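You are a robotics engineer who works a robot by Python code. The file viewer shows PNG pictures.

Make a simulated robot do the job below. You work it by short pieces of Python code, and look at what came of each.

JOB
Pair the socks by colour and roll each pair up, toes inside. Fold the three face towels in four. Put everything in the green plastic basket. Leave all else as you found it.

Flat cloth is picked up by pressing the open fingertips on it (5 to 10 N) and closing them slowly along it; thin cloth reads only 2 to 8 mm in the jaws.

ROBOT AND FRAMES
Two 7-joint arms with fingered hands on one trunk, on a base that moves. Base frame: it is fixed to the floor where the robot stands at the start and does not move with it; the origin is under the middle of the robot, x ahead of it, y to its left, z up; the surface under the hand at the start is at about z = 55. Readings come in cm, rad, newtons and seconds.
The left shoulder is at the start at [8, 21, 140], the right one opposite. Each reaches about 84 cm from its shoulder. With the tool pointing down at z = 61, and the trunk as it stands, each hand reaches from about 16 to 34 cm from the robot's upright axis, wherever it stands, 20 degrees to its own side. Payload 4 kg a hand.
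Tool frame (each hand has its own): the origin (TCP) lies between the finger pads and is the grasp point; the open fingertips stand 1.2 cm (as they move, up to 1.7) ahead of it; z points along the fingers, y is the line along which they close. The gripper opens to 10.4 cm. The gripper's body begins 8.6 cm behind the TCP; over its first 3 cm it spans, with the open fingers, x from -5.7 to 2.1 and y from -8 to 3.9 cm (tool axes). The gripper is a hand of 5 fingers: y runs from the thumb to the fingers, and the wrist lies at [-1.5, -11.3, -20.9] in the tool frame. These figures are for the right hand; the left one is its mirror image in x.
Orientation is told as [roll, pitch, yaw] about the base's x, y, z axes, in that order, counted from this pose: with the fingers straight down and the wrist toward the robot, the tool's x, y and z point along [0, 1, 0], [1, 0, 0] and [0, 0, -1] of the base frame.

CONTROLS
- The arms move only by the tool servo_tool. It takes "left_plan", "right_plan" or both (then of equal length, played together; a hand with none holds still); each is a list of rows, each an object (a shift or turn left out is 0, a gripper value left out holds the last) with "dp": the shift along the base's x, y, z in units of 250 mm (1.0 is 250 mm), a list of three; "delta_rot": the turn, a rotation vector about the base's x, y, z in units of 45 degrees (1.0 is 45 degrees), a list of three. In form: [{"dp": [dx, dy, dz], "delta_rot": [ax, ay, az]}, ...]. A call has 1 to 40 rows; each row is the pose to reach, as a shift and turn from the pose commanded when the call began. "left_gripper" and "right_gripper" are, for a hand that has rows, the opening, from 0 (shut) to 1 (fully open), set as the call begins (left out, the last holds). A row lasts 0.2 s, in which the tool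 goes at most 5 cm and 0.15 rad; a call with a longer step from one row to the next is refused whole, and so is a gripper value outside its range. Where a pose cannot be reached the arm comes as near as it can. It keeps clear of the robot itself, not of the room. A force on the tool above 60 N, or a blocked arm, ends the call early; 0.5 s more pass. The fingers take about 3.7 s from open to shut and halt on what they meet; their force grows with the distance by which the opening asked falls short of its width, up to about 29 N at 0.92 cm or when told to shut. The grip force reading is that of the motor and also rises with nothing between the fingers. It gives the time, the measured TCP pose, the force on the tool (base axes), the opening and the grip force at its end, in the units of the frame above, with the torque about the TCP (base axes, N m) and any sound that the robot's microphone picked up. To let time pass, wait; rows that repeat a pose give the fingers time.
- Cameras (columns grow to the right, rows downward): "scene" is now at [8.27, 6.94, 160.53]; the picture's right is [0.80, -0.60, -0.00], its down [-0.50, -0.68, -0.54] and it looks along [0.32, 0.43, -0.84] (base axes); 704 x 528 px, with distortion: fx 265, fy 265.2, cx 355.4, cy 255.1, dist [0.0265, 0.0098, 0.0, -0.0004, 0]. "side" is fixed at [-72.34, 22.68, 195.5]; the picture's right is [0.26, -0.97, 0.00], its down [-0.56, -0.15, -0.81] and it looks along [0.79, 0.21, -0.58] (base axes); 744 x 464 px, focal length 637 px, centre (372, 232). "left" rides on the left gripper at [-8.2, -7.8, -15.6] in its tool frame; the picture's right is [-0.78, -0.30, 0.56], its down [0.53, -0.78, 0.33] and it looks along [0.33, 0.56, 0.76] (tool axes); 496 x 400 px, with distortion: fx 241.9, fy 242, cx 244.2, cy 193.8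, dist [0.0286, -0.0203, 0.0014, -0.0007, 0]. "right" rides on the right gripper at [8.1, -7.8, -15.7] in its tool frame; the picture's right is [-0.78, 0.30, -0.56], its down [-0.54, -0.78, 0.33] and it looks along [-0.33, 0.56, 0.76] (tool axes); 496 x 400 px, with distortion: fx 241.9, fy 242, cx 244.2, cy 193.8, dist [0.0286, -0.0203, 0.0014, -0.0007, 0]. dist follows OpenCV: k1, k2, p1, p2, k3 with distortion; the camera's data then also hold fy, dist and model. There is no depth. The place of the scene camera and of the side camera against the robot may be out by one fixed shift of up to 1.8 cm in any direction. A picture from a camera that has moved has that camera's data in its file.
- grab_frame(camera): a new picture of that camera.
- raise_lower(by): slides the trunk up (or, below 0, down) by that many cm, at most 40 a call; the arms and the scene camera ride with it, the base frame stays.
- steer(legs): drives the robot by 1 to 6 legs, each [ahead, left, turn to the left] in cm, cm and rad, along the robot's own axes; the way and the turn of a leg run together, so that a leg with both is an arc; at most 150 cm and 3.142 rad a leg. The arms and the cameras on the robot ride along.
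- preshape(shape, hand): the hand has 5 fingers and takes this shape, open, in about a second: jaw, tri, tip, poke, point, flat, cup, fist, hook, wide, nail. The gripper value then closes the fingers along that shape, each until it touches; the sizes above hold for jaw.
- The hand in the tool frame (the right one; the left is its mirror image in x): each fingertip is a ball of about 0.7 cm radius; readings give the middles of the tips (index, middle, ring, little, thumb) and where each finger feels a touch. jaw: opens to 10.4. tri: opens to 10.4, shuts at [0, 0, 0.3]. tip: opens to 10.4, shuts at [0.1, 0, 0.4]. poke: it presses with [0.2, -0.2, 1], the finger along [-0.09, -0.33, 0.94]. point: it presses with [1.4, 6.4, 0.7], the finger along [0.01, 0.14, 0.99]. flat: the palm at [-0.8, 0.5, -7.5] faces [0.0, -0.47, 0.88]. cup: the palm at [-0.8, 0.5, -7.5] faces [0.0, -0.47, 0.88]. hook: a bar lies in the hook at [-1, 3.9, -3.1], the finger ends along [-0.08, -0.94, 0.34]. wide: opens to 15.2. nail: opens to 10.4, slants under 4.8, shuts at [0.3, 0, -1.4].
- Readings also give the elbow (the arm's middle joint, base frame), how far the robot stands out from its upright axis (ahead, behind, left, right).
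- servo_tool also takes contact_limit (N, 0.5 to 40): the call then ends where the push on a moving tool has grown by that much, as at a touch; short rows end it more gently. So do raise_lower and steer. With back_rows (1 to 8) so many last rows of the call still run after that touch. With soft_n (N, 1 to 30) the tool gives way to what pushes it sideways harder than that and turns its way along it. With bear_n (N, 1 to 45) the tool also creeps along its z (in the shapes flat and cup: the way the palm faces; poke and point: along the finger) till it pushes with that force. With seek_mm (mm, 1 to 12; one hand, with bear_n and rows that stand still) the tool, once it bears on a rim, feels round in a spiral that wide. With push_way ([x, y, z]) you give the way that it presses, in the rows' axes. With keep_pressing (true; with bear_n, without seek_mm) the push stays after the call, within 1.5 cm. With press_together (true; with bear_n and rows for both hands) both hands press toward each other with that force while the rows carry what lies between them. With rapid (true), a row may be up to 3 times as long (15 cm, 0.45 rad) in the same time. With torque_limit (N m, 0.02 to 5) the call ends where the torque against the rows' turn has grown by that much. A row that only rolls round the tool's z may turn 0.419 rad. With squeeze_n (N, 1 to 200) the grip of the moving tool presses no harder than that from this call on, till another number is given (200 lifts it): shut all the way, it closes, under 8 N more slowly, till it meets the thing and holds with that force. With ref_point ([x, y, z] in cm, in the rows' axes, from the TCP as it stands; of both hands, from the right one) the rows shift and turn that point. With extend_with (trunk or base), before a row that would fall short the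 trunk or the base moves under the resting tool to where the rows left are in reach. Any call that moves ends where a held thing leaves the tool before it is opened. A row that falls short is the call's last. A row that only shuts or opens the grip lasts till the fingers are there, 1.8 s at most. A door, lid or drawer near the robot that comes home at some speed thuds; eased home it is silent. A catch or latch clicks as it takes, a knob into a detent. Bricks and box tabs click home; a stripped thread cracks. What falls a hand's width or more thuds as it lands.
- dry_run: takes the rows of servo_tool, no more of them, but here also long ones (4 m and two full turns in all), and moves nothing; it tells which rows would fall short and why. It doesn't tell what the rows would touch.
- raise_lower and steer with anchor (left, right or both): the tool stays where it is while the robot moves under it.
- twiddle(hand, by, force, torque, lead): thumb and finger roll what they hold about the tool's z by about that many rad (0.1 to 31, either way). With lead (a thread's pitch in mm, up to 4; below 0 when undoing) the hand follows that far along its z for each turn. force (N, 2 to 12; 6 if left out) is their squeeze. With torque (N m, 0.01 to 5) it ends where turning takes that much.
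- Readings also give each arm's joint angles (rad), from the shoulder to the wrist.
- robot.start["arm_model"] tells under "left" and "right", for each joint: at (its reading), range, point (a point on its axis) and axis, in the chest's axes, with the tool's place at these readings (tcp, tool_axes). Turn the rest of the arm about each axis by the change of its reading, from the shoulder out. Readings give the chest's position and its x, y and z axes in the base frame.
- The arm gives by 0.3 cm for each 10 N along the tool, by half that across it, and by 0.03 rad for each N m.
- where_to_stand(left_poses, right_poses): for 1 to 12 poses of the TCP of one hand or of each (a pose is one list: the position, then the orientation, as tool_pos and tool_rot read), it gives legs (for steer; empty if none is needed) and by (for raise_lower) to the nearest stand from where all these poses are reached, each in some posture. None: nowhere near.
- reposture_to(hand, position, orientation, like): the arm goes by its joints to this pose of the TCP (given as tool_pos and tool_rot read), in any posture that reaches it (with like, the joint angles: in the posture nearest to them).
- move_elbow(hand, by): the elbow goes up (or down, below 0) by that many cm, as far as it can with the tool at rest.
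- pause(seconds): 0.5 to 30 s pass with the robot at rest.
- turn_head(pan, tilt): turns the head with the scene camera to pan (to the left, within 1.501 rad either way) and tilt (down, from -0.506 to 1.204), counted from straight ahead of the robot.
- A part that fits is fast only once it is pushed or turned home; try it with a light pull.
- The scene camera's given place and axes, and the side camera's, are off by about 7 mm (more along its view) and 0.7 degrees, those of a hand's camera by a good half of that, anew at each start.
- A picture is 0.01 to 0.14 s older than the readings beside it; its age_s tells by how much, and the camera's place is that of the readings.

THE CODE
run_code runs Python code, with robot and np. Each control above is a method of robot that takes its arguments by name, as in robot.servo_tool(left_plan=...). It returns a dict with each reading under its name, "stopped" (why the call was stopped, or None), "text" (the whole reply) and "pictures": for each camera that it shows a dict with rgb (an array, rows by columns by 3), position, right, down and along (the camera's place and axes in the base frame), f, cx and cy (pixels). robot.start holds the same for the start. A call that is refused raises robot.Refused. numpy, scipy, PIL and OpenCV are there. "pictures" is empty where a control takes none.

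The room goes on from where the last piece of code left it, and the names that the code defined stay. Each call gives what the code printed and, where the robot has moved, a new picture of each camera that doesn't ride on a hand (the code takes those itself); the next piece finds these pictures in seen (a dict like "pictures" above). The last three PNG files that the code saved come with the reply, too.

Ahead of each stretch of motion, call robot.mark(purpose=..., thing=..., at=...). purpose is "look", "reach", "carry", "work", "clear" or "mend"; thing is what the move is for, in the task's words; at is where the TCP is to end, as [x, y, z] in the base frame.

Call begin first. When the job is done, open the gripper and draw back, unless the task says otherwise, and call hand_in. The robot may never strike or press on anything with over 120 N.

Request:
begin()

```text
The code runs in /workdir/runs/start0.
clock: 0.0
left_tool_pos: [31.76, 39.39, 144.97]
left_tool_rot: [0.002, 0.004, -0.002]
left_contact_force: [0.0, 0.0, 0.0]
left_moment: [0.0, 0.0, 0.0]
left_finger_gap: 10.37
left_finger_force: 0.1
left_shape: jaw
left_fingertips: [[-0.54, 5.81, 0.32], [1.15, 5.92, 0.41], [2.75, 6.05, 0.04], [4.29, 5.66, -1.85], [-0.01, -5.88, 0.15]]
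left_joint angles: [1.695, 1.737, -0.569, 1.773, 1.852, -1.861, 0.278]
left_elbow: [3.2, 50.5, 143.3]
right_tool_pos: [42.38, 6.28, 135.4]
right_tool_rot: [-0.002, 0.002, 0.0]
right_contact_force: [0.0, 0.0, 0.0]
right_moment: [0.0, 0.0, 0.0]
right_finger_gap: 10.37
right_finger_force: 0.1
right_shape: jaw
right_fingertips: [[0.57, 5.77, 0.35], [-1.11, 5.93, 0.39], [-2.77, 5.92, 0.1], [-4.26, 5.74, -1.89], [0.02, -5.86, 0.23]]
right_joint angles: [0.063, 1.983, -1.332, 1.641, -1.796, 1.782, -1.609]
right_elbow: [35.5, -24.7, 151.6]
trunk travel left (down, up): [-77.5, 6.5]
robot x, y, heading: [-0.11, -0.1, -0.001]
stands out: [50.0, 27.0, 57.0, 30.0]
chest position: [0.25, 0.2, 139.99]
chest axes: [[1.0, -0.0001, -0.0018], [0.0001, 1.0, -0.0014], [0.0018, 0.0014, 1.0]]
head pan, tilt: [0.932, 1.002]
at 0 s; pictures: scene, side
```

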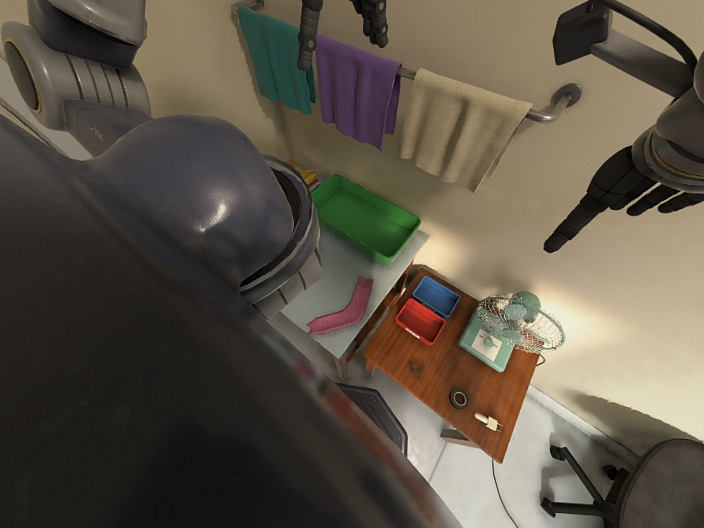

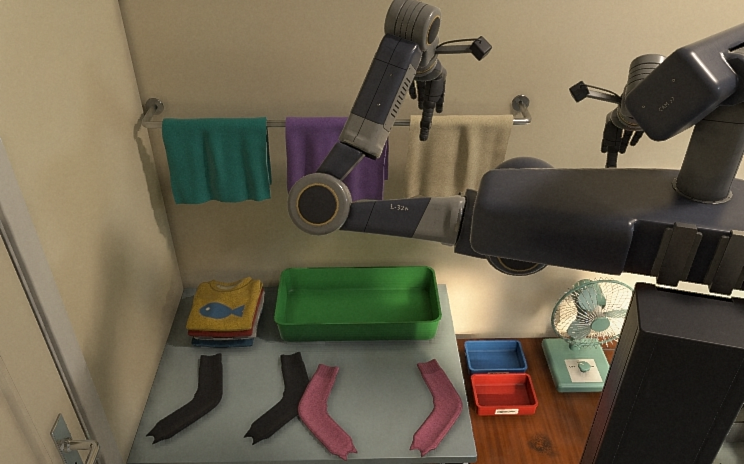

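```python
import numpy as np, cv2, json
from PIL import Image
print(robot.start.keys())
for k,v in robot.start.items():
    if k not in ('pictures','text'): print(k, v)
P=robot.start['pictures']
for k,v in P.items():
    print(k,{a:(b if a!='rgb' else b.shape) for a,b in v.items()})
    im=Image.fromarray(v['rgb']); im=im.resize((im.width*2,im.height*2),Image.LANCZOS); im.save(f'{k}0.png')
```

```text
dict_keys(['stopped', 'text', 'clock', 'left_tool_pos', 'left_tool_rot', 'left_contact_force', 'left_moment', 'left_finger_gap', 'left_finger_force', 'left_shape', 'left_fingertips', 'left_joint angles', 'left_elbow', 'right_tool_pos', 'right_tool_rot', 'right_contact_force', 'right_moment', 'right_finger_gap', 'right_finger_force', 'right_shape', 'right_fingertips', 'right_joint angles', 'right_elbow', 'trunk travel left (down, up)', 'robot x, y, heading', 'stands out', 'chest position', 'chest axes', 'head pan, tilt', 'pictures', 'arm_model'])
stopped None
clock 0.0
left_tool_pos [31.76, 39.39, 144.97]
left_tool_rot [0.002, 0.004, -0.002]
left_contact_force [0.0, 0.0, 0.0]
left_moment [0.0, 0.0, 0.0]
left_finger_gap 10.37
left_finger_force 0.1
left_shape jaw
left_fingertips [[-0.54, 5.81, 0.32], [1.15, 5.92, 0.41], [2.75, 6.05, 0.04], [4.29, 5.66, -1.85], [-0.01, -5.88, 0.15]]
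left_joint angles [1.695, 1.737, -0.569, 1.773, 1.852, -1.861, 0.278]
left_elbow [3.2, 50.5, 143.3]
right_tool_pos [42.38, 6.28, 135.4]
right_tool_rot [-0.002, 0.002, 0.0]
right_contact_force [0.0, 0.0, 0.0]
right_moment [0.0, 0.0, 0.0]
right_finger_gap 10.37
right_finger_force 0.1
right_shape jaw
right_fingertips [[0.57, 5.77, 0.35], [-1.11, 5.93, 0.39], [-2.77, 5.92, 0.1], [-4.26, 5.74, -1.89], [0.02, -5.86, 0.23]]
right_joint angles [0.063, 1.983, -1.332, 1.641, -1.796, 1.782, -1.609]
right_elbow [35.5, -24.7, 151.6]
trunk travel left (down, up) [-77.5, 6.5]
robot x, y, heading [-0.11, -0.1, -0.001]
stands out [50.0, 27.0, 57.0, 30.0]
chest position [0.25, 0.2, 139.99]
chest axes [[1.0, -0.0001, -0.0018], [0.0001, 1.0, -0.0014], [0.0018, 0.0014, 1.0]]
head pan, tilt [0.932, 1.002]
arm_model {'left': {'at': [1.69506, 1.73643, -0.5695, 1.77291, 1.85232, -1.86087, 0.27733], 'range': [[-1.8675, 1.8675], [-1.15192, 2.16421], [-2.56563, 2.56563], [0.03491, 2.56563], [-2.86234, 2.86234], [-2.00713, 2.00713], [-3.00197, 3.00197]], 'point': [[7.73, 20.79, 7.05], [7.75, 20.8, 0.05], [6.64, 29.61, 1.55], [2.97, 50.3, 3.37], [8.4, 45.85, 10.21], [19.91, 40.4, 26.15], [24.12, 40.42, 20.56]], 'axis': [[-0.0018, -0.0014, 1.0], [0.9923, 0.124, 0.002], [0.1226, -0.9785, -0.166], [0.8256, 0.1934, -0.53], [-0.5641, 0.267, -0.7813], [-0.2202, -0.9607, -0.1693], [-0.6012, -0.003, 0.7991]], 'slides': [False, False, False, False, False, False, False], 'tcp': [31.24, 38.99, 5.21], 'tool_axes': [[0.0015, 1.0, 0.0048], [1.0, -0.0015, -0.0008], [-0.0007, 0.0048, -1.0]]}, 'right': {'at': [0.06301, 1.98252, -1.33169, 1.64061, -1.79525, 1.78198, -1.60884], 'range': [[-1.8675, 1.8675], [-1.15192, 2.16421], [-2.56563, 2.56563], [0.03491, 2.56563], [-2.86234, 2.86234], [-2.00713, 2.00713], [-3.00197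, 3.00197]], 'point': [[7.74, -21.21, 6.99], [7.75, -21.2, -0.01], [15.97, -21.72, 3.61], [35.23, -24.9, 11.61], [32.48, -15.54, 12.6], [30.49, 4.39, 16.47], [34.72, 4.4, 10.89]], 'axis': [[0.0018, 0.0014, -1.0], [-0.063, -0.998, -0.0015], [0.9139, -0.0583, 0.4017], [-0.4045, -0.2132, 0.8893], [-0.0974, 0.977, 0.1899], [-0.7965, 0.0378, -0.6035], [0.6039, 0.0006, -0.797]], 'slides': [False, False, False, False, False, False, False], 'tcp': [41.89, 5.91, -4.42], 'tool_axes': [[-0.0006, 1.0, 0.0004], [1.0, 0.0006, 0.0026], [0.0026, 0.0004, -1.0]]}}
scene {'position': array([  8.27,   6.94, 160.53]), 'right': array([ 8.028e-01, -5.963e-01, -6.000e-04]), 'down': array([-0.5033, -0.6771, -0.5369]), 'along': array([ 0.3197,  0.4313, -0.8437]), 'f': 265.0, 'cx': 355.4, 'cy': 255.1, 'fy': 265.2, 'dist': array([ 0.0265,  0.0098,  0.    , -0.0004,  0.    ]), 'model': 'radial', 'age_s': 0.125, 'rgb': (528, 704, 3)}
right {'position': array([ 34.65,  14.49, 151.07]), 'right': array([ 0.2957, -0.7748,  0.5588]), 'down': array([-0.7762, -0.5359, -0.3323]), 'along': array([ 0.5569, -0.3355, -0.7598]), 'f': 241.9, 'cx': 244.2, 'cy': 193.8, 'fy': 242.0, 'dist': array([ 0.0286, -0.0203,  0.0014, -0.0007,  0.    ]), 'model': 'radial', 'age_s': 0.117, 'rgb': (400, 496, 3)}
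left {'position': array([ 23.99,  31.13, 160.66]), 'right': array([-0.2984, -0.7743, -0.558 ]), 'down': array([-0.7767,  0.5368, -0.3296]), 'along': array([ 0.5547,  0.3351, -0.7617]), 'f': 241.9, 'cx': 244.2, 'cy': 193.8, 'fy': 242.0, 'dist': array([ 0.0286, -0.0203,  0.0014, -0.0007,  0.    ]), 'model': 'radial', 'age_s': 0.098, 'rgb': (400, 496, 3)}
side {'position': array([-72.34,  22.68, 195.5 ]), 'right': array([ 0.2552, -0.9669,  0.    ]), 'down': array([-0.5607, -0.148 , -0.8147]), 'along': array([ 0.7877,  0.2079, -0.5799]), 'f': 637.4, 'cx': 372.0, 'cy': 232.0, 'age_s': 0.121, 'rgb': (464, 744, 3)}
at 0 s; pictures: right0.png, left0.png, side0.png
```

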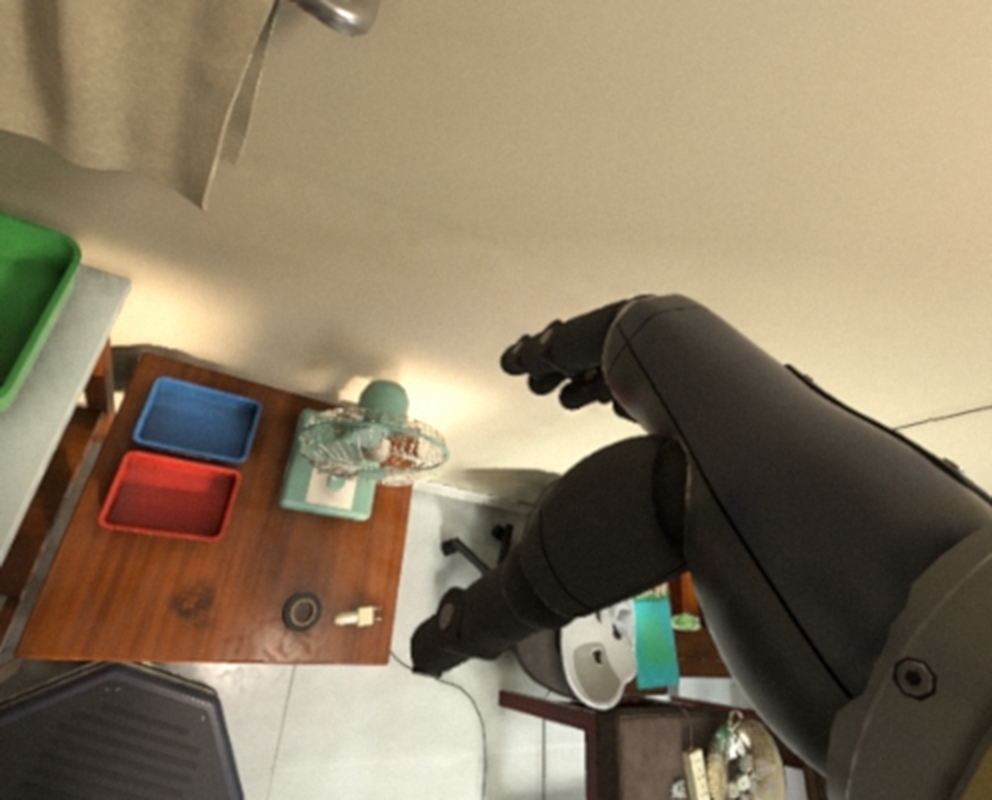

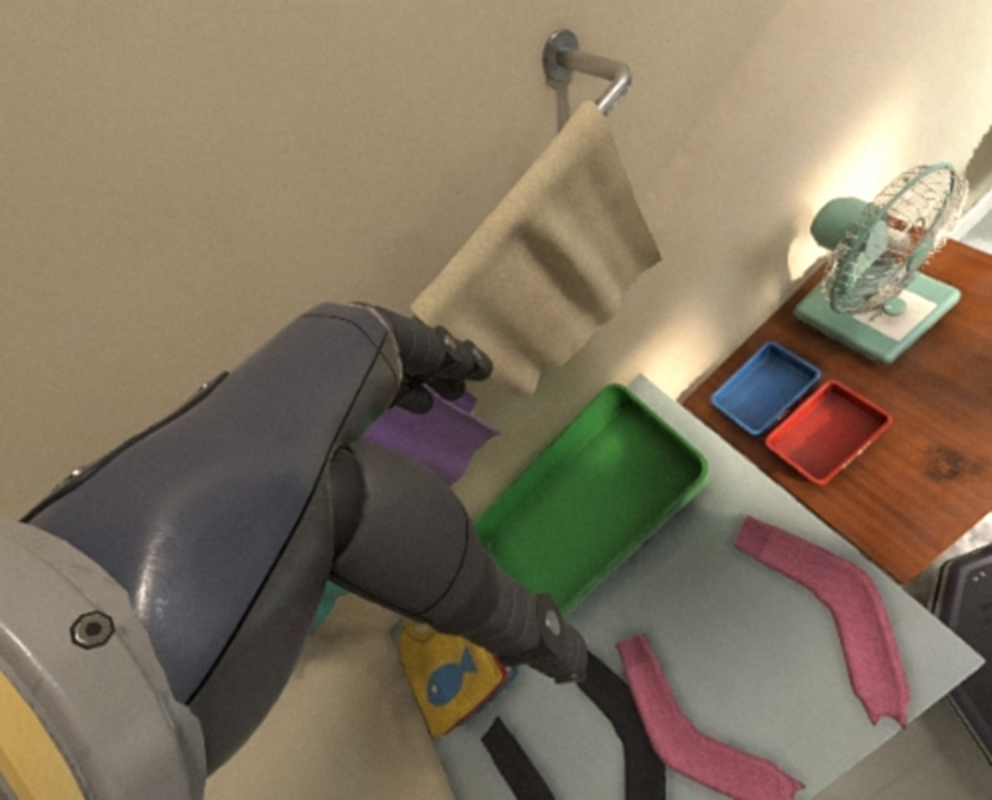

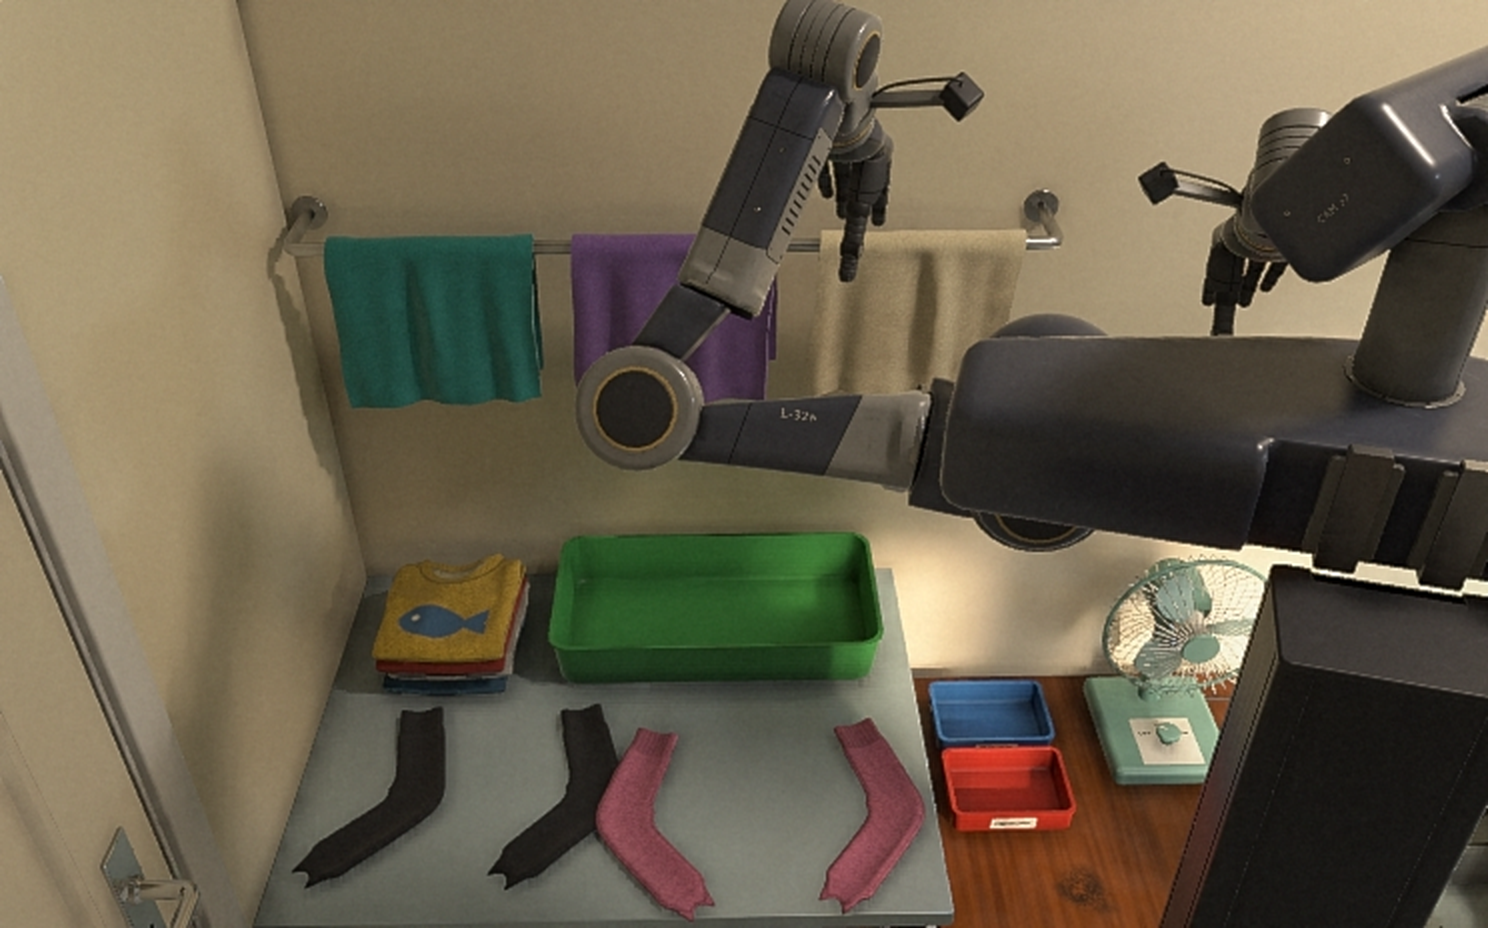

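```python
def ray(c,u,v):
    K=np.array([[c['f'],0,c['cx']],[0,c.get('fy',c['f']),c['cy']],[0,0,1.]])
    d=c.get('dist',None)
    if d is not None:
        p=cv2.undistortPoints(np.array([[[u,v]]],float),K,np.array(d,float))[0,0]
    else: p=((u-c['cx'])/c['f'],(v-c['cy'])/c['f'])
    r=p[0]*np.array(c['right'])+p[1]*np.array(c['down'])+np.array(c['along'])
    return np.array(c['position'],float), r/np.linalg.norm(r)
def onz(c,u,v,z):
    o,r=ray(c,u,v); return o+r*(z-o[2])/r[2]
def proj(c,p):
    p=np.atleast_2d(np.array(p,float))-np.array(c['position'])
    R=np.array([c['right'],c['down'],c['along']]); q=p@R.T
    K=np.array([[c['f'],0,c['cx']],[0,c.get('fy',c['f']),c['cy']],[0,0,1.]])
    d=c.get('dist',None); d=np.zeros(5) if d is None else np.array(d,float)
    return cv2.projectPoints(q,np.zeros(3),np.zeros(3),K,d)[0][:,0]
def tri(obs):
    A=np.zeros((3,3));b=np.zeros(3);rs=[]
    for c,u,v in obs:
        o,r=ray(c,u,v);M=np.eye(3)-np.outer(r,r);A+=M;b+=M@o;rs.append((o,M))
    p=np.linalg.solve(A,b)
    return p.round(1),[round(float(np.linalg.norm(M@(p-o))),2) for o,M in rs]
P0=P
S,SC,L,R=P['side'],P['scene'],P['left'],P['right']
print('table back right',tri([(S,891/2,568/2),(SC,429,235),(L,640/2,374/2),(R,131/2,281/2)]))
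print('table front right',tri([(S,953/2,914/2),(SC,339,359),(L,985/2,662/2)]))
print('pink cuff R',tri([(S,869/2,719/2),(SC,373,280),(L,748/2,516/2)]))
print('rail mount R',tri([(S,1041/2,206/2),(SC,567,95),(L,561/2,55/2)]))
print('beige top right',tri([(S,1025/2,231/2),(SC,532,103),(L,594/2,102/2)]))
print('beige top left',tri([(S,821/2,232/2),(SC,419,69),(L,413/2,303/2)]))
print('beige bottom right',tri([(SC,475,192),(L,661/2,259/2),(R,204/2,208/2)]))
print('teal top left',tri([(S,327/2,238/2),(SC,238,6)]))
print('teal bottom right',tri([(S,540/2,400/2),(SC,311,115)]))
print('purple top left',tri([(S,572/2,236/2),(SC,318,36)]))
print('basket front right',tri([(S,880/2,640/2),(SC,388,260),(L,707/2,465/2)]))
print('basket back right',tri([(S,866/2,535/2),(SC,420,219),(L,616/2,384/2)]))
im=Image.fromarray(SC['rgb']).crop((200,0,620,420)).resize((1260,1260),Image.LANCZOS); im.save('a.png')
```

```text
table back right (array([67.5, 38.2, 78.5]), [0.28, 1.09, 0.65, 1.12])
table front right (array([13.8, 22.6, 77.6]), [0.38, 0.49, 0.16])
pink cuff R (array([37.5, 36. , 79.6]), [0.44, 0.66, 0.35])
rail mount R (array([ 68.1,  24.7, 134.7]), [0.22, 0.13, 0.33])
beige top right (array([ 57.9,  25.7, 136.2]), [0.05, 0.28, 0.26])
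beige top left (array([ 53.9,  46.8, 135.4]), [0.49, 0.4, 0.87])
beige bottom right (array([ 59. ,  26.8, 115. ]), [0.69, 0.6, 0.94])
teal top left (array([ 38.9,  98.9, 135.3]), [0.02, 0.02])
teal bottom right (array([ 44.6,  78.6, 114.6]), [0.38, 0.38])
purple top left (array([ 47. ,  73.7, 134.8]), [0.02, 0.02])
basket front right (array([44.2, 36.4, 86.4]), [0.42, 0.69, 0.56])
basket back right (array([62.2, 41.5, 88.5]), [0.7, 0.77, 0.25])
at 0 s; pictures: a.png
```

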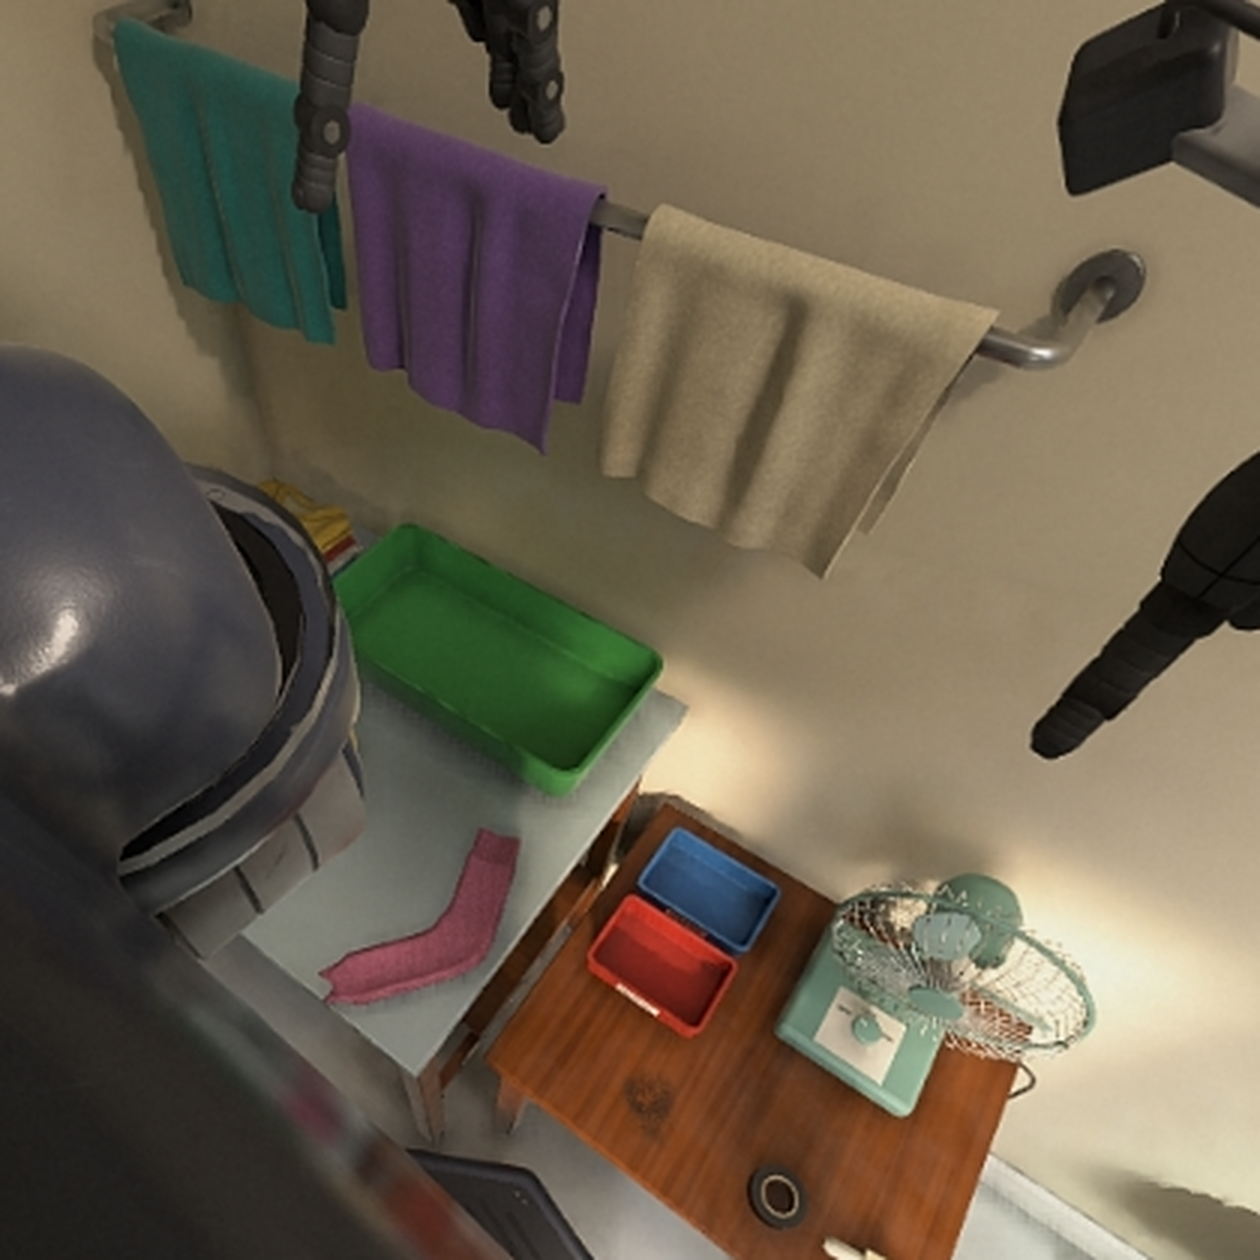

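```python
A=np.arctan2(0.2552,0.9669)
def Rz(a): return np.array([[np.cos(a),-np.sin(a),0],[np.sin(a),np.cos(a),0],[0,0,1]])
def r2b(p): return np.array(p,float)@Rz(A).T
def b2r(p): return np.array(p,float)@Rz(A)
def topview(c,z,X=(10,80),Y=(10,110),s=12,grid=True):
    xs=np.arange(X[1],X[0],-1/s); ys=np.arange(Y[1],Y[0],-1/s)
    XX,YY=np.meshgrid(xs,ys,indexing='ij')
    pts=r2b(np.stack([XX,YY,np.full_like(XX,z)],-1).reshape(-1,3))
    p=pts-np.array(c['position']); q=p@np.array([c['right'],c['down'],c['along']]).T
    x=q[:,0]/q[:,2]; y=q[:,1]/q[:,2]
    d=c.get('dist',None)
    bad=(q[:,2]<=0)|(x*x+y*y>4)
    if d is not None:
        r2=x*x+y*y; k=1+d[0]*r2+d[1]*r2*r2+d[4]*r2**3
        x,y=x*k+2*d[2]*x*y+d[3]*(r2+2*x*x), y*k+d[2]*(r2+2*y*y)+2*d[3]*x*y
    u=x*c['f']+c['cx']; v=y*c.get('fy',c['f'])+c['cy']; u[bad]=-10
    im=cv2.remap(c['rgb'],u.reshape(XX.shape).astype(np.float32),v.reshape(XX.shape).astype(np.float32),cv2.INTER_CUBIC)
    im=np.ascontiguousarray(im)
    if grid:
        ov=im.copy()
        for gx in range(int(np.ceil(X[0]/5)*5),int(X[1])+1,5):
            r=int(round((X[1]-gx)*s)); cv2.line(ov,(0,r),(im.shape[1],r),(255,255,0) if gx%10==0 else (255,255,255),1)
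        for gy in range(int(np.ceil(Y[0]/5)*5),int(Y[1])+1,5):
            cc=int(round((Y[1]-gy)*s)); cv2.line(ov,(cc,0),(cc,im.shape[0]),(255,255,0) if gy%10==0 else (255,255,255),1)
        im=cv2.addWeighted(ov,0.3,im,0.7,0)
        for gx in range(int(np.ceil(X[0]/5)*5),int(X[1])+1,5):
            r=int(round((X[1]-gx)*s)); cv2.putText(im,str(gx),(2,r-2),0,0.45,(255,255,0),1)
        for gy in range(int(np.ceil(Y[0]/5)*5),int(Y[1])+1,5):
            cc=int(round((Y[1]-gy)*s)); cv2.putText(im,str(gy),(cc+2,12),0,0.45,(255,255,0),1)
    return im
def save(im,n): Image.fromarray(im).save(n)
save(topview(S,78),'a.png'); save(topview(L,78),'b.png')
for n,p in dict(mount=[68.1,24.7,134.7],btr=[57.9,25.7,136.2],btl=[53.9,46.8,135.4],bbr=[59,26.8,115],ttl=[38.9,98.9,135.3],tbr=[44.6,78.6,114.6],ptl=[47,73.7,134.8],bfr=[44.2,36.4,86.4],bbr2=[62.2,41.5,88.5]).items(): print(n,b2r(p).round(1))
```

```text
mount [ 72.1   6.5 134.7]
btr [ 62.5  10.1 136.2]
btl [ 64.1  31.5 135.4]
bbr [ 63.9  10.9 115. ]
ttl [ 62.9  85.7 135.3]
tbr [ 63.2  64.6 114.6]
ptl [ 64.3  59.3 134.8]
bfr [52.  23.9 86.4]
bbr2 [70.7 24.3 88.5]
at 0 s; pictures: a.png, b.png
```

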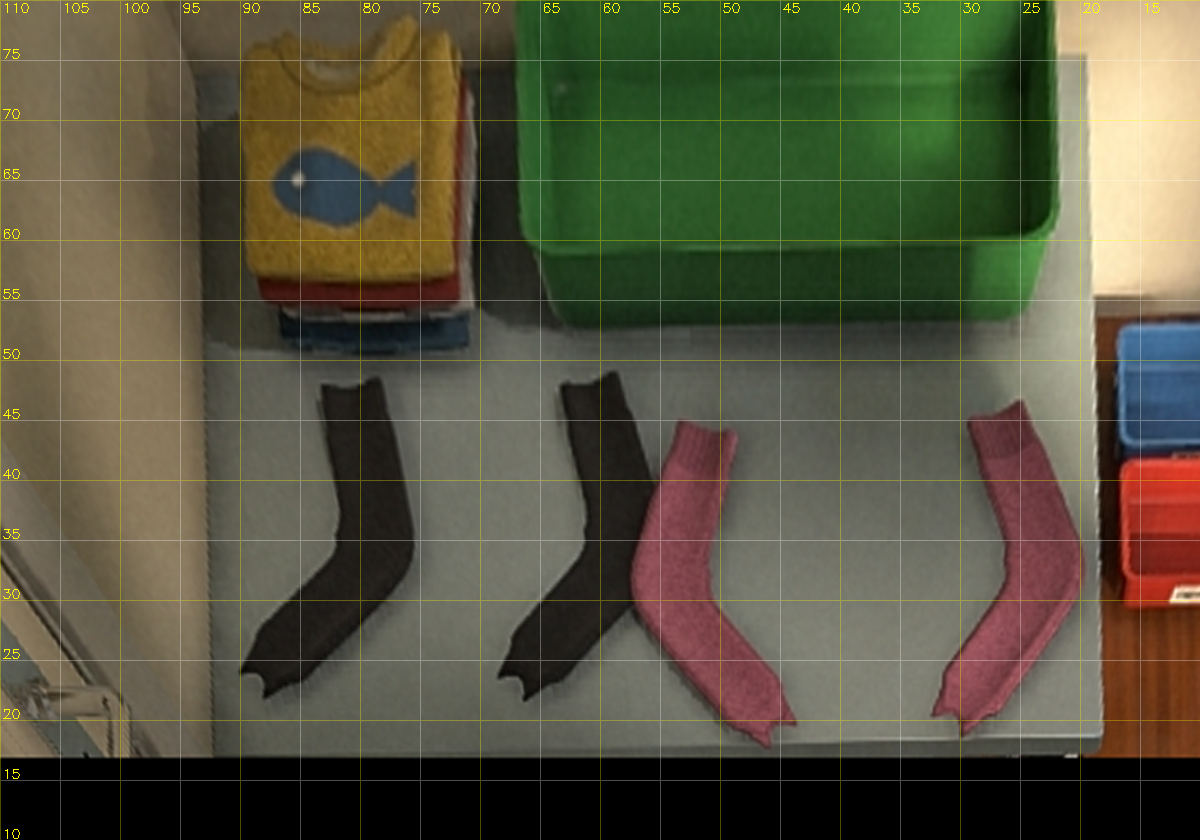

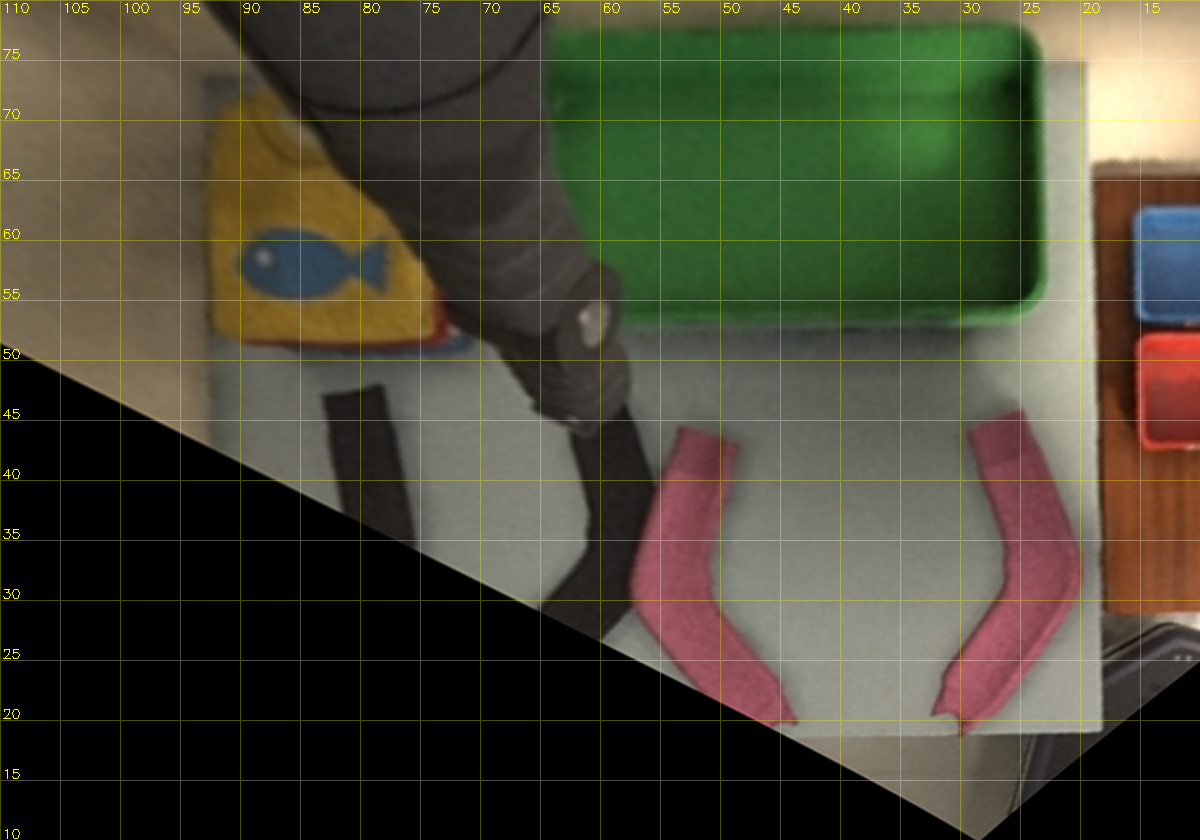

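```python
from scipy.spatial.transform import Rotation as Rot
from scipy.optimize import least_squares
AM=robot.start['arm_model']
def fk(side,q):
    m=AM[side]; Rm=np.eye(3); t=np.zeros(3); pts=[]
    for i in range(7):
        p=np.array(m['point'][i]); a=np.array(m['axis'][i]); a=a/np.linalg.norm(a)
        pts.append(Rm@p+t)
        Ri=Rot.from_rotvec(a*(q[i]-m['at'][i])).as_matrix()
        t=t+Rm@(p-Ri@p); Rm=Rm@Ri
    return Rm@np.array(m['tcp'])+t, Rm@np.array(m['tool_axes']).T, np.array(pts)
for s in ('left','right'):
    p,Rt,pts=fk(s,np.zeros(7)); print(s,p.round(1),'\n',Rt.round(2),'\n',pts.round(1))
def onY(c,u,v,Y):
    o,r=ray(c,u,v); o=b2r(o); r=b2r(r); return (o+r*(Y-o[1])/r[1]).round(1)
def onX(c,u,v,X):
    o,r=ray(c,u,v); o=b2r(o); r=b2r(r); return (o+r*(X-o[0])/r[0]).round(1)
print('handle plate',onY(S,125/2,880/2,93),'door frame',onY(S,250/2,920/2,93))
print('side table corners',b2r(onz(R,20/2,658/2,55)).round(1),b2r(onz(R,388/2,664/2,55)).round(1),b2r(onz(SC,362,352,55)).round(1))
print('base corner',tri([(R,120/2,662/2),(SC,378,390)]), tri([(R,215/2,690/2),(SC,407,432)]))
for n,(u,v) in dict(teal_tl=(327,238),teal_tr=(533,235),teal_bl=(350,406),teal_br=(540,400),teal_back=(543,368),pur_tl=(572,236),pur_br=(765,398),pur_back=(776,358)).items():
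    print(n,onX(S,u/2,v/2,62),onX(S,u/2,v/2,64.5))
r=robot.dry_run(left_plan=[{'dp':[0,0,-1]}]); print(r['text'])
```

```text
left [  4.4  19.4 -83.5] 
 [[-0.   0.8 -0.6]
 [ 1.   0.   0. ]
 [ 0.  -0.6 -0.8]] 
 [[  7.7  20.8   7. ]
 [  7.7  20.8   0. ]
 [  7.8  20.8  -9. ]
 [  5.8  20.8 -30. ]
 [  7.8  20.8 -39.5]
 [  7.9  20.9 -60. ]
 [  7.9  20.9 -66.9]]
right [  4.4 -19.6 -83.5] 
 [[ 0.   0.8 -0.6]
 [ 1.   0.   0. ]
 [ 0.  -0.6 -0.8]] 
 [[  7.7 -21.2   7. ]
 [  7.7 -21.2  -0. ]
 [  7.8 -21.2  -9. ]
 [  5.8 -21.2 -30. ]
 [  7.8 -21.1 -39.6]
 [  7.9 -21.1 -60. ]
 [  7.9 -21.1 -67. ]]
handle plate [  3.6  93.  103.9] door frame [18.3 93.  77.2]
side table corners [29.3 14.8 55. ] [ 31.2 -38.1  55. ] [29.5 17.2 55. ]
base corner (array([25. , 10.7, 24.1]), [1.12, 1.12]) (array([25.5, -9. , 19.1]), [0.76, 0.76])
teal_tl [ 62.   85.4 135.6] [ 64.5  86.3 134.4]
teal_tr [ 62.   63.1 136. ] [ 64.5  63.6 134.8]
teal_bl [ 62.   86.7 114.1] [ 64.5  87.7 112.5]
teal_br [ 62.   64.3 114.9] [ 64.5  64.8 113.3]
teal_back [ 62.   63.6 119.3] [ 64.5  64.  117.8]
pur_tl [ 62.   58.9 135.9] [ 64.5  59.3 134.7]
pur_br [ 62.   37.9 115.2] [ 64.5  37.9 113.6]
pur_back [ 62.   36.7 120.6] [ 64.5  36.6 119.1]
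every row is in reach
left fingertips at the last pose, as now bent (base frame): [[37.4, 38.6, 119.7], [37.5, 40.3, 119.6], [37.6, 42.0, 120.0], [37.3, 43.5, 121.9], [25.7, 39.3, 119.9]]
at 0 s; pictures: scene, side
```

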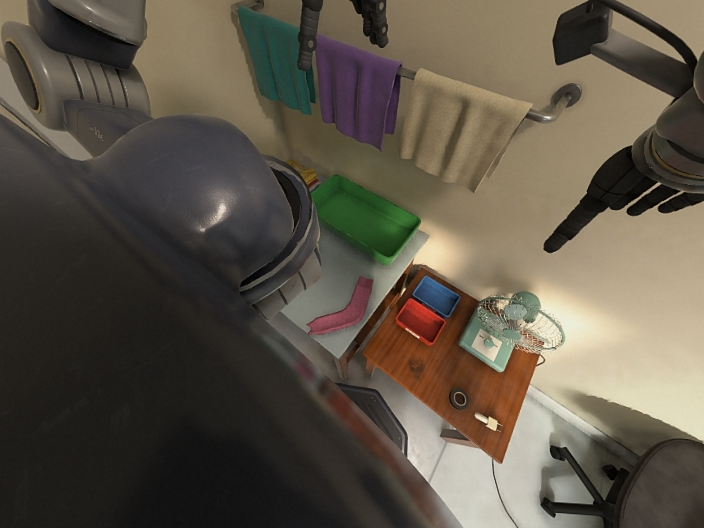

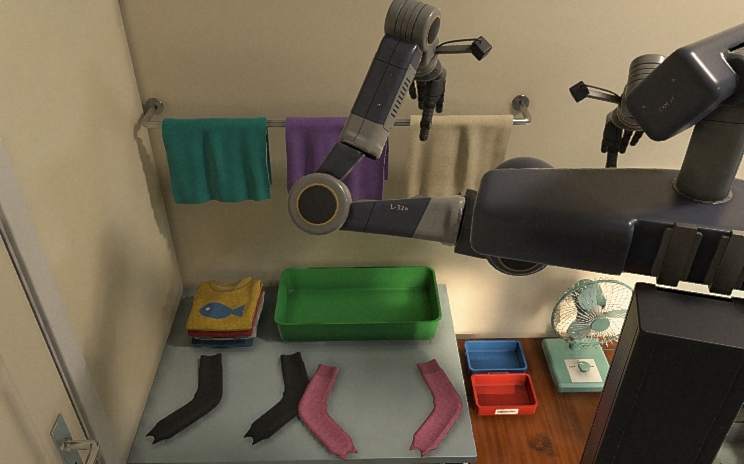

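```python
R0=np.array([[0,1,0],[1,0,0],[0,0,-1.]]).T
LIM=np.array(AM['left']['range'])
def rpy2R(rpy): return Rot.from_euler('xyz',rpy).as_matrix()@R0
def R2rpy(R): return Rot.from_matrix(R@R0.T).as_euler('xyz')
def ik(side,p,R,q0,elbow=None,we=0.02,wq=0.02):
    q0=np.clip(q0,LIM[:,0]+1e-3,LIM[:,1]-1e-3)
    def f(q):
        pp,RR,pts=fk(side,q)
        e=[pp-p,20*Rot.from_matrix(RR@R.T).as_rotvec(),wq*(q-q0)]
        if elbow is not None: e.append(we*(pts[3]-elbow))
        return np.concatenate(e)
    s=least_squares(f,q0,bounds=(LIM[:,0],LIM[:,1]))
    pp,RR,pts=fk(side,s.x)
    return s.x,np.linalg.norm(pp-p)+20*np.linalg.norm(Rot.from_matrix(RR@R.T).as_rotvec()),pts[3]
rng=np.random.default_rng(0)
for side,sg in (('left',1),('right',-1)):
    sols=[]
    for i in range(25):
        q,e,el=ik(side,np.array([36,sg*20,-37.]),R0,rng.uniform(LIM[:,0],LIM[:,1]),elbow=np.array([0,sg*33,-25]),wq=0.001)
        if e<0.3 and not any(np.abs(q-s).max()<0.2 for s in sols): sols.append(q); print(side,q.round(2),el.round(1))
# follow the present branch down
for side,sg in (('left',1),('right',-1)):
    q=np.array(AM[side]['at']); p0,_,pts=fk(side,q); e0=pts[3]
    for t in np.linspace(0,1,11)[1:]:
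        q,e,el=ik(side,p0+(np.array([36,sg*20,-37.])-p0)*t,R0,q,elbow=e0+(np.array([0,sg*33,-25])-e0)*t)
    print('follow',side,q.round(2),round(e,2),el.round(1))
```

```text
left [ 1.87  0.63 -2.24  2.21  0.13 -1.22  0.61] [  0.8  38.3 -23.4]
left [-1.05 -0.5   0.8   2.21  0.11 -1.24  0.42] [ -1.1  33.6 -25.7]
left [-1.87  0.57  2.27  2.21 -0.08 -1.26 -0.61] [  1.3   4.7 -24.5]
right [-1.87  0.59  2.26  2.21 -0.09 -1.25 -0.61] [  1.2  -4.7 -24.3]
right [-1.05 -0.48  0.79  2.21  0.09 -1.25  0.43] [ -1.  -33.7 -25.9]
right [ 1.87  0.62 -2.25  2.21  0.12 -1.23  0.61] [  0.9 -38.3 -23.8]
follow left [ 1.87  0.63 -2.24  2.21  0.13 -1.22  0.61] 0.01 [  0.8  38.3 -23.4]
follow right [ 1.31  1.18 -2.2   2.2  -2.86  1.12 -1.84] 1.07 [ 13.6 -48.9 -10.3]
at 0 s; pictures: none, as the robot has not moved
```

```python
print('fan hub',b2r(tri([(S,1200/2,648/2),(SC,512,334),(R,370/2,452/2)])[0]).round(1))
ch=np.array([0.25,0.2,140])
READY={}
for side,p,el in (('left',[45,20,104],[12,40,120]),('right',[45,-16,104],[14,-42,122])):
    q,e,elb=ik(side,np.array(p)-ch,R0,np.array([1.3,0.9,-1.6,2,0.5,-1.3,0.5]),elbow=np.array(el)-ch)
    READY[side]=(p,q); print(side,q.round(2),round(e,2),(elb+ch).round(1))
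    q0=np.array(AM[side]['at'])
    for t in np.linspace(0,1,9):
        pp,RR,pts=fk(side,q0+(q-q0)*t); print('   tcp',b2r(pp+ch).round(0),'elbow',b2r(pts[3]+ch).round(0),'wrist',b2r(pts[5]+ch).round(0))
```

```text
fan hub [ 61.5 -20.   75. ]
left [ 1.28  0.75 -1.76  1.97  0.33 -1.25  0.74] 0.0 [ 12.2  41.5 118.5]
   tcp [ 40.  30. 145.] elbow [ 16.  48. 143.] wrist [ 30.  34. 166.]
   tcp [ 45.  31. 140.] elbow [ 17.  48. 140.] wrist [ 34.  35. 161.]
   tcp [ 48.  32. 134.] elbow [ 19.  48. 136.] wrist [ 38.  35. 156.]
   tcp [ 51.  31. 128.] elbow [ 20.  47. 133.] wrist [ 41.  33. 150.]
   tcp [ 52.  29. 122.] elbow [ 21.  45. 130.] wrist [ 43.  30. 144.]
   tcp [ 53.  25. 116.] elbow [ 22.  44. 127.] wrist [ 44.  27. 138.]
   tcp [ 53.  21. 111.] elbow [ 22.  42. 124.] wrist [ 43.  22. 133.]
   tcp [ 51.  15. 107.] elbow [ 22.  40. 121.] wrist [ 41.  17. 128.]
   tcp [ 49.   8. 104.] elbow [ 22.  37. 118.] wrist [ 38.  12. 125.]
right [ 1.09  0.84 -1.79  1.97  0.3  -1.29  0.96] 0.0 [ 16.7 -41.9 120.2]
   tcp [ 42.  -5. 136.] elbow [ 28. -33. 152.] wrist [ 31.  -3. 156.]
   tcp [ 40.   1. 130.] elbow [ 28. -37. 148.] wrist [ 34.  -8. 151.]
   tcp [ 39.   5. 130.] elbow [ 26. -40. 144.] wrist [ 36. -12. 146.]
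   tcp [ 42.   6. 134.] elbow [ 24. -43. 139.] wrist [ 37. -16. 142.]
   tcp [ 49.   0. 137.] elbow [ 21. -46. 135.] wrist [ 36. -20. 137.]
   tcp [ 55.  -9. 134.] elbow [ 17. -47. 131.] wrist [ 35. -23. 133.]
   tcp [ 55. -20. 125.] elbow [ 13. -47. 127.] wrist [ 33. -25. 129.]
   tcp [ 50. -26. 113.] elbow [  9. -47. 124.] wrist [ 30. -25. 127.]
   tcp [ 39. -27. 104.] elbow [  5. -45. 120.] wrist [ 28. -26. 125.]
at 0 s; pictures: none, as the robot has not moved
```

```python
def show(r,keys=('tool_pos','tool_rot','contact_force','finger_gap','finger_force','joint angles','elbow'),sides=('left','right')):
    print('t',r['clock'],'stopped',r['stopped'])
    for s in sides:
        print(' ',s,{k:r.get(s+'_'+k) for k in keys})
robot.mark(purpose='reach',thing='socks',at=[45,20,104])
r=robot.reposture_to(hand='left',position=READY['left'][0],orientation=[0,0,0],like=READY['left'][1].tolist()); show(r)
robot.mark(purpose='reach',thing='pink sock',at=[45,-16,104])
r=robot.reposture_to(hand='right',position=READY['right'][0],orientation=[0,0,0],like=READY['right'][1].tolist()); show(r)
print(r['text'])
def grab(cam):
    g=robot.grab_frame(camera=cam)
    return g['pictures'][cam] if 'pictures' in g else g
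def up(c,n,k=2,box=None):
    im=Image.fromarray(c['rgb'])
    if box: im=im.crop(box)
    im.resize((int(im.width*k),int(im.height*k)),Image.LANCZOS).save(n)
L1=grab('left'); up(L1,'a.png')
```

```text
t 3.1 stopped None
  left {'tool_pos': [45.12, 20.03, 103.92], 'tool_rot': [0.002, -0.002, -0.002], 'contact_force': [0.1, -0.1, 0.8], 'finger_gap': 10.37, 'finger_force': 0.1, 'joint angles': [1.288, 0.726, -1.749, 1.979, 0.314, -1.257, 0.709], 'elbow': [11.7, 40.9, 117.8]}
  right {'tool_pos': [42.36, 6.29, 135.38], 'tool_rot': [-0.003, 0.002, 0.0], 'contact_force': [0.1, -1.3, 1.1], 'finger_gap': 10.37, 'finger_force': 0.0, 'joint angles': [0.059, 1.986, -1.333, 1.639, -1.792, 1.782, -1.607], 'elbow': [35.5, -24.6, 151.6]}
t 8.4 stopped None
  left {'tool_pos': [45.1, 20.02, 103.96], 'tool_rot': [0.002, -0.002, -0.002], 'contact_force': [-0.1, 0.4, 0.1], 'finger_gap': 10.37, 'finger_force': 0.1, 'joint angles': [1.29, 0.726, -1.747, 1.979, 0.316, -1.257, 0.707], 'elbow': [11.7, 41.0, 117.8]}
  right {'tool_pos': [45.07, -15.96, 104.0], 'tool_rot': [0.005, 0.002, 0.005], 'contact_force': [-1.0, 0.0, -0.4], 'finger_gap': 10.39, 'finger_force': 0.0, 'joint angles': [1.108, 0.794, -1.766, 1.972, 0.288, -1.3, 0.911], 'elbow': [15.9, -41.3, 119.2]}
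clock: 8.4
left_tool_pos: [45.1, 20.02, 103.96]
left_tool_rot: [0.002, -0.002, -0.002]
left_contact_force: [-0.1, 0.4, 0.1]
left_moment: [0.13, 0.12, -0.15]
left_finger_gap: 10.37
left_finger_force: 0.1
left_shape: jaw
left_fingertips: [[-0.54, 5.81, 0.32], [1.15, 5.92, 0.41], [2.75, 6.05, 0.04], [4.29, 5.66, -1.85], [-0.01, -5.88, 0.15]]
left_joint angles: [1.29, 0.726, -1.747, 1.979, 0.316, -1.257, 0.707]
left_elbow: [11.7, 41.0, 117.8]
right_tool_pos: [45.07, -15.96, 104.0]
right_tool_rot: [0.005, 0.002, 0.005]
right_contact_force: [-1.0, 0.0, -0.4]
right_moment: [-0.03, -0.16, 0.01]
right_finger_gap: 10.39
right_finger_force: 0.0
right_shape: jaw
right_fingertips: [[0.57, 5.77, 0.35], [-1.11, 5.93, 0.39], [-2.77, 5.92, 0.1], [-4.26, 5.74, -1.89], [0.02, -5.86, 0.23]]
right_joint angles: [1.108, 0.794, -1.766, 1.972, 0.288, -1.3, 0.911]
right_elbow: [15.9, -41.3, 119.2]
trunk travel left (down, up): [-77.5, 6.5]
robot x, y, heading: [-0.11, -0.1, -0.001]
stands out: [53.0, 27.0, 48.0, 49.0]
chest position: [0.27, 0.01, 139.97]
chest axes: [[1.0, -0.0001, -0.0019], [0.0001, 1.0, -0.0001], [0.0019, 0.0001, 1.0]]
head pan, tilt: [0.932, 1.002]
at 8 s; pictures: scene, side, a.png
```

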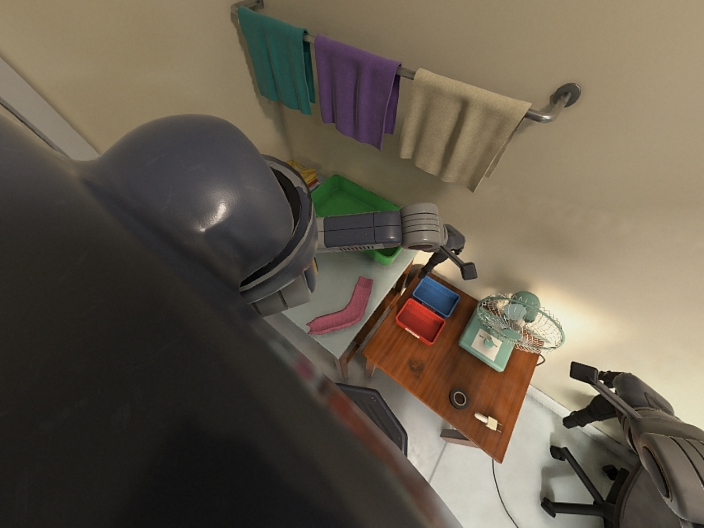

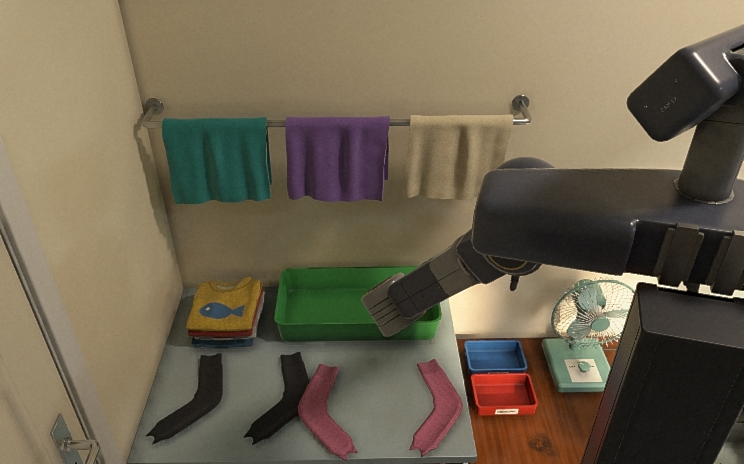

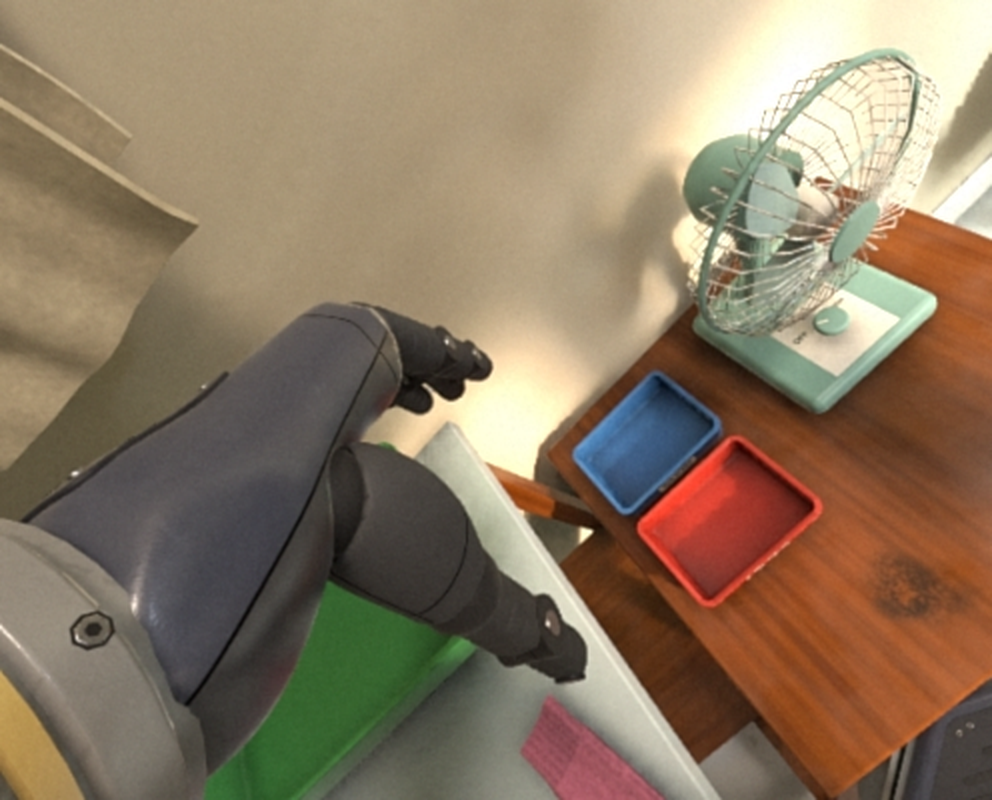

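```python
def legs_to(cur,goals):
    # cur: x,y,heading in base frame; goals: room X,Y,heading(room)
    x,y,h=cur; out=[]
    for X,Y,H in goals:
        g=r2b([X,Y,0]); th=H+A-h
        d=np.array([g[0]-x,g[1]-y,0])@Rz(h+th/2)
        if abs(th)>1e-4: d=d/(np.sin(th/2)/(th/2))
        out.append([float(d[0]),float(d[1]),float(th)]); x,y,h=g[0],g[1],h+th
    return out
lg=legs_to(r['robot x, y, heading'],[(-13,8,0),(-13,36,0)]); print(lg)
robot.mark(purpose='reach',thing='socks',at=r2b([32,20,104]).round(1).tolist())
r=robot.steer(legs=lg); show(r); print(r['robot x, y, heading'], b2r(r['robot x, y, heading'][:2]+[0]))
robot.mark(purpose='look',thing='socks',at=r['right_tool_pos'])
r=robot.turn_head(pan=0.15,tilt=0.9); show(r)
L1=grab('left'); up(L1,'a.png'); R1=grab('right'); up(R1,'b.png')
SC1=grab('scene'); save(topview(SC1,78),'c.png')
```

```text
[[-13.841173288254762, 6.356690885104849, 0.2590515576285208], [-8.164197694524501e-16, 28.0, 0.0]]
t 11.6 stopped None
  left {'tool_pos': [16.48, 62.15, 104.03], 'tool_rot': [0.003, -0.002, 0.262], 'contact_force': [-0.6, -0.2, -2.5], 'finger_gap': 10.37, 'finger_force': 0.1, 'joint angles': [1.29, 0.726, -1.747, 1.979, 0.316, -1.257, 0.707], 'elbow': [-21.3, 73.9, 117.8]}
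  right {'tool_pos': [25.83, 27.31, 103.99], 'tool_rot': [0.002, 0.003, 0.265], 'contact_force': [-0.2, 1.0, 0.1], 'finger_gap': 10.39, 'finger_force': 0.1, 'joint angles': [1.108, 0.796, -1.765, 1.972, 0.286, -1.307, 0.911], 'elbow': [4.3, -4.4, 119.3]}
[-21.94, 31.23, 0.263] [-13.24374002  35.79496962   0.        ]
t 13.1 stopped None
  left {'tool_pos': [16.4, 62.46, 103.98], 'tool_rot': [0.002, -0.002, 0.262], 'contact_force': [-1.0, -0.7, -2.0], 'finger_gap': 10.37, 'finger_force': 0.0, 'joint angles': [1.29, 0.726, -1.747, 1.979, 0.316, -1.258, 0.707], 'elbow': [-21.3, 74.0, 117.8]}
  right {'tool_pos': [25.74, 27.65, 104.03], 'tool_rot': [0.0, 0.003, 0.267], 'contact_force': [1.0, 0.0, -0.6], 'finger_gap': 10.39, 'finger_force': 0.1, 'joint angles': [1.107, 0.796, -1.765, 1.972, 0.286, -1.309, 0.911], 'elbow': [4.3, -4.3, 119.2]}
at 13 s; pictures: scene, side, a.png, b.png, c.png
```

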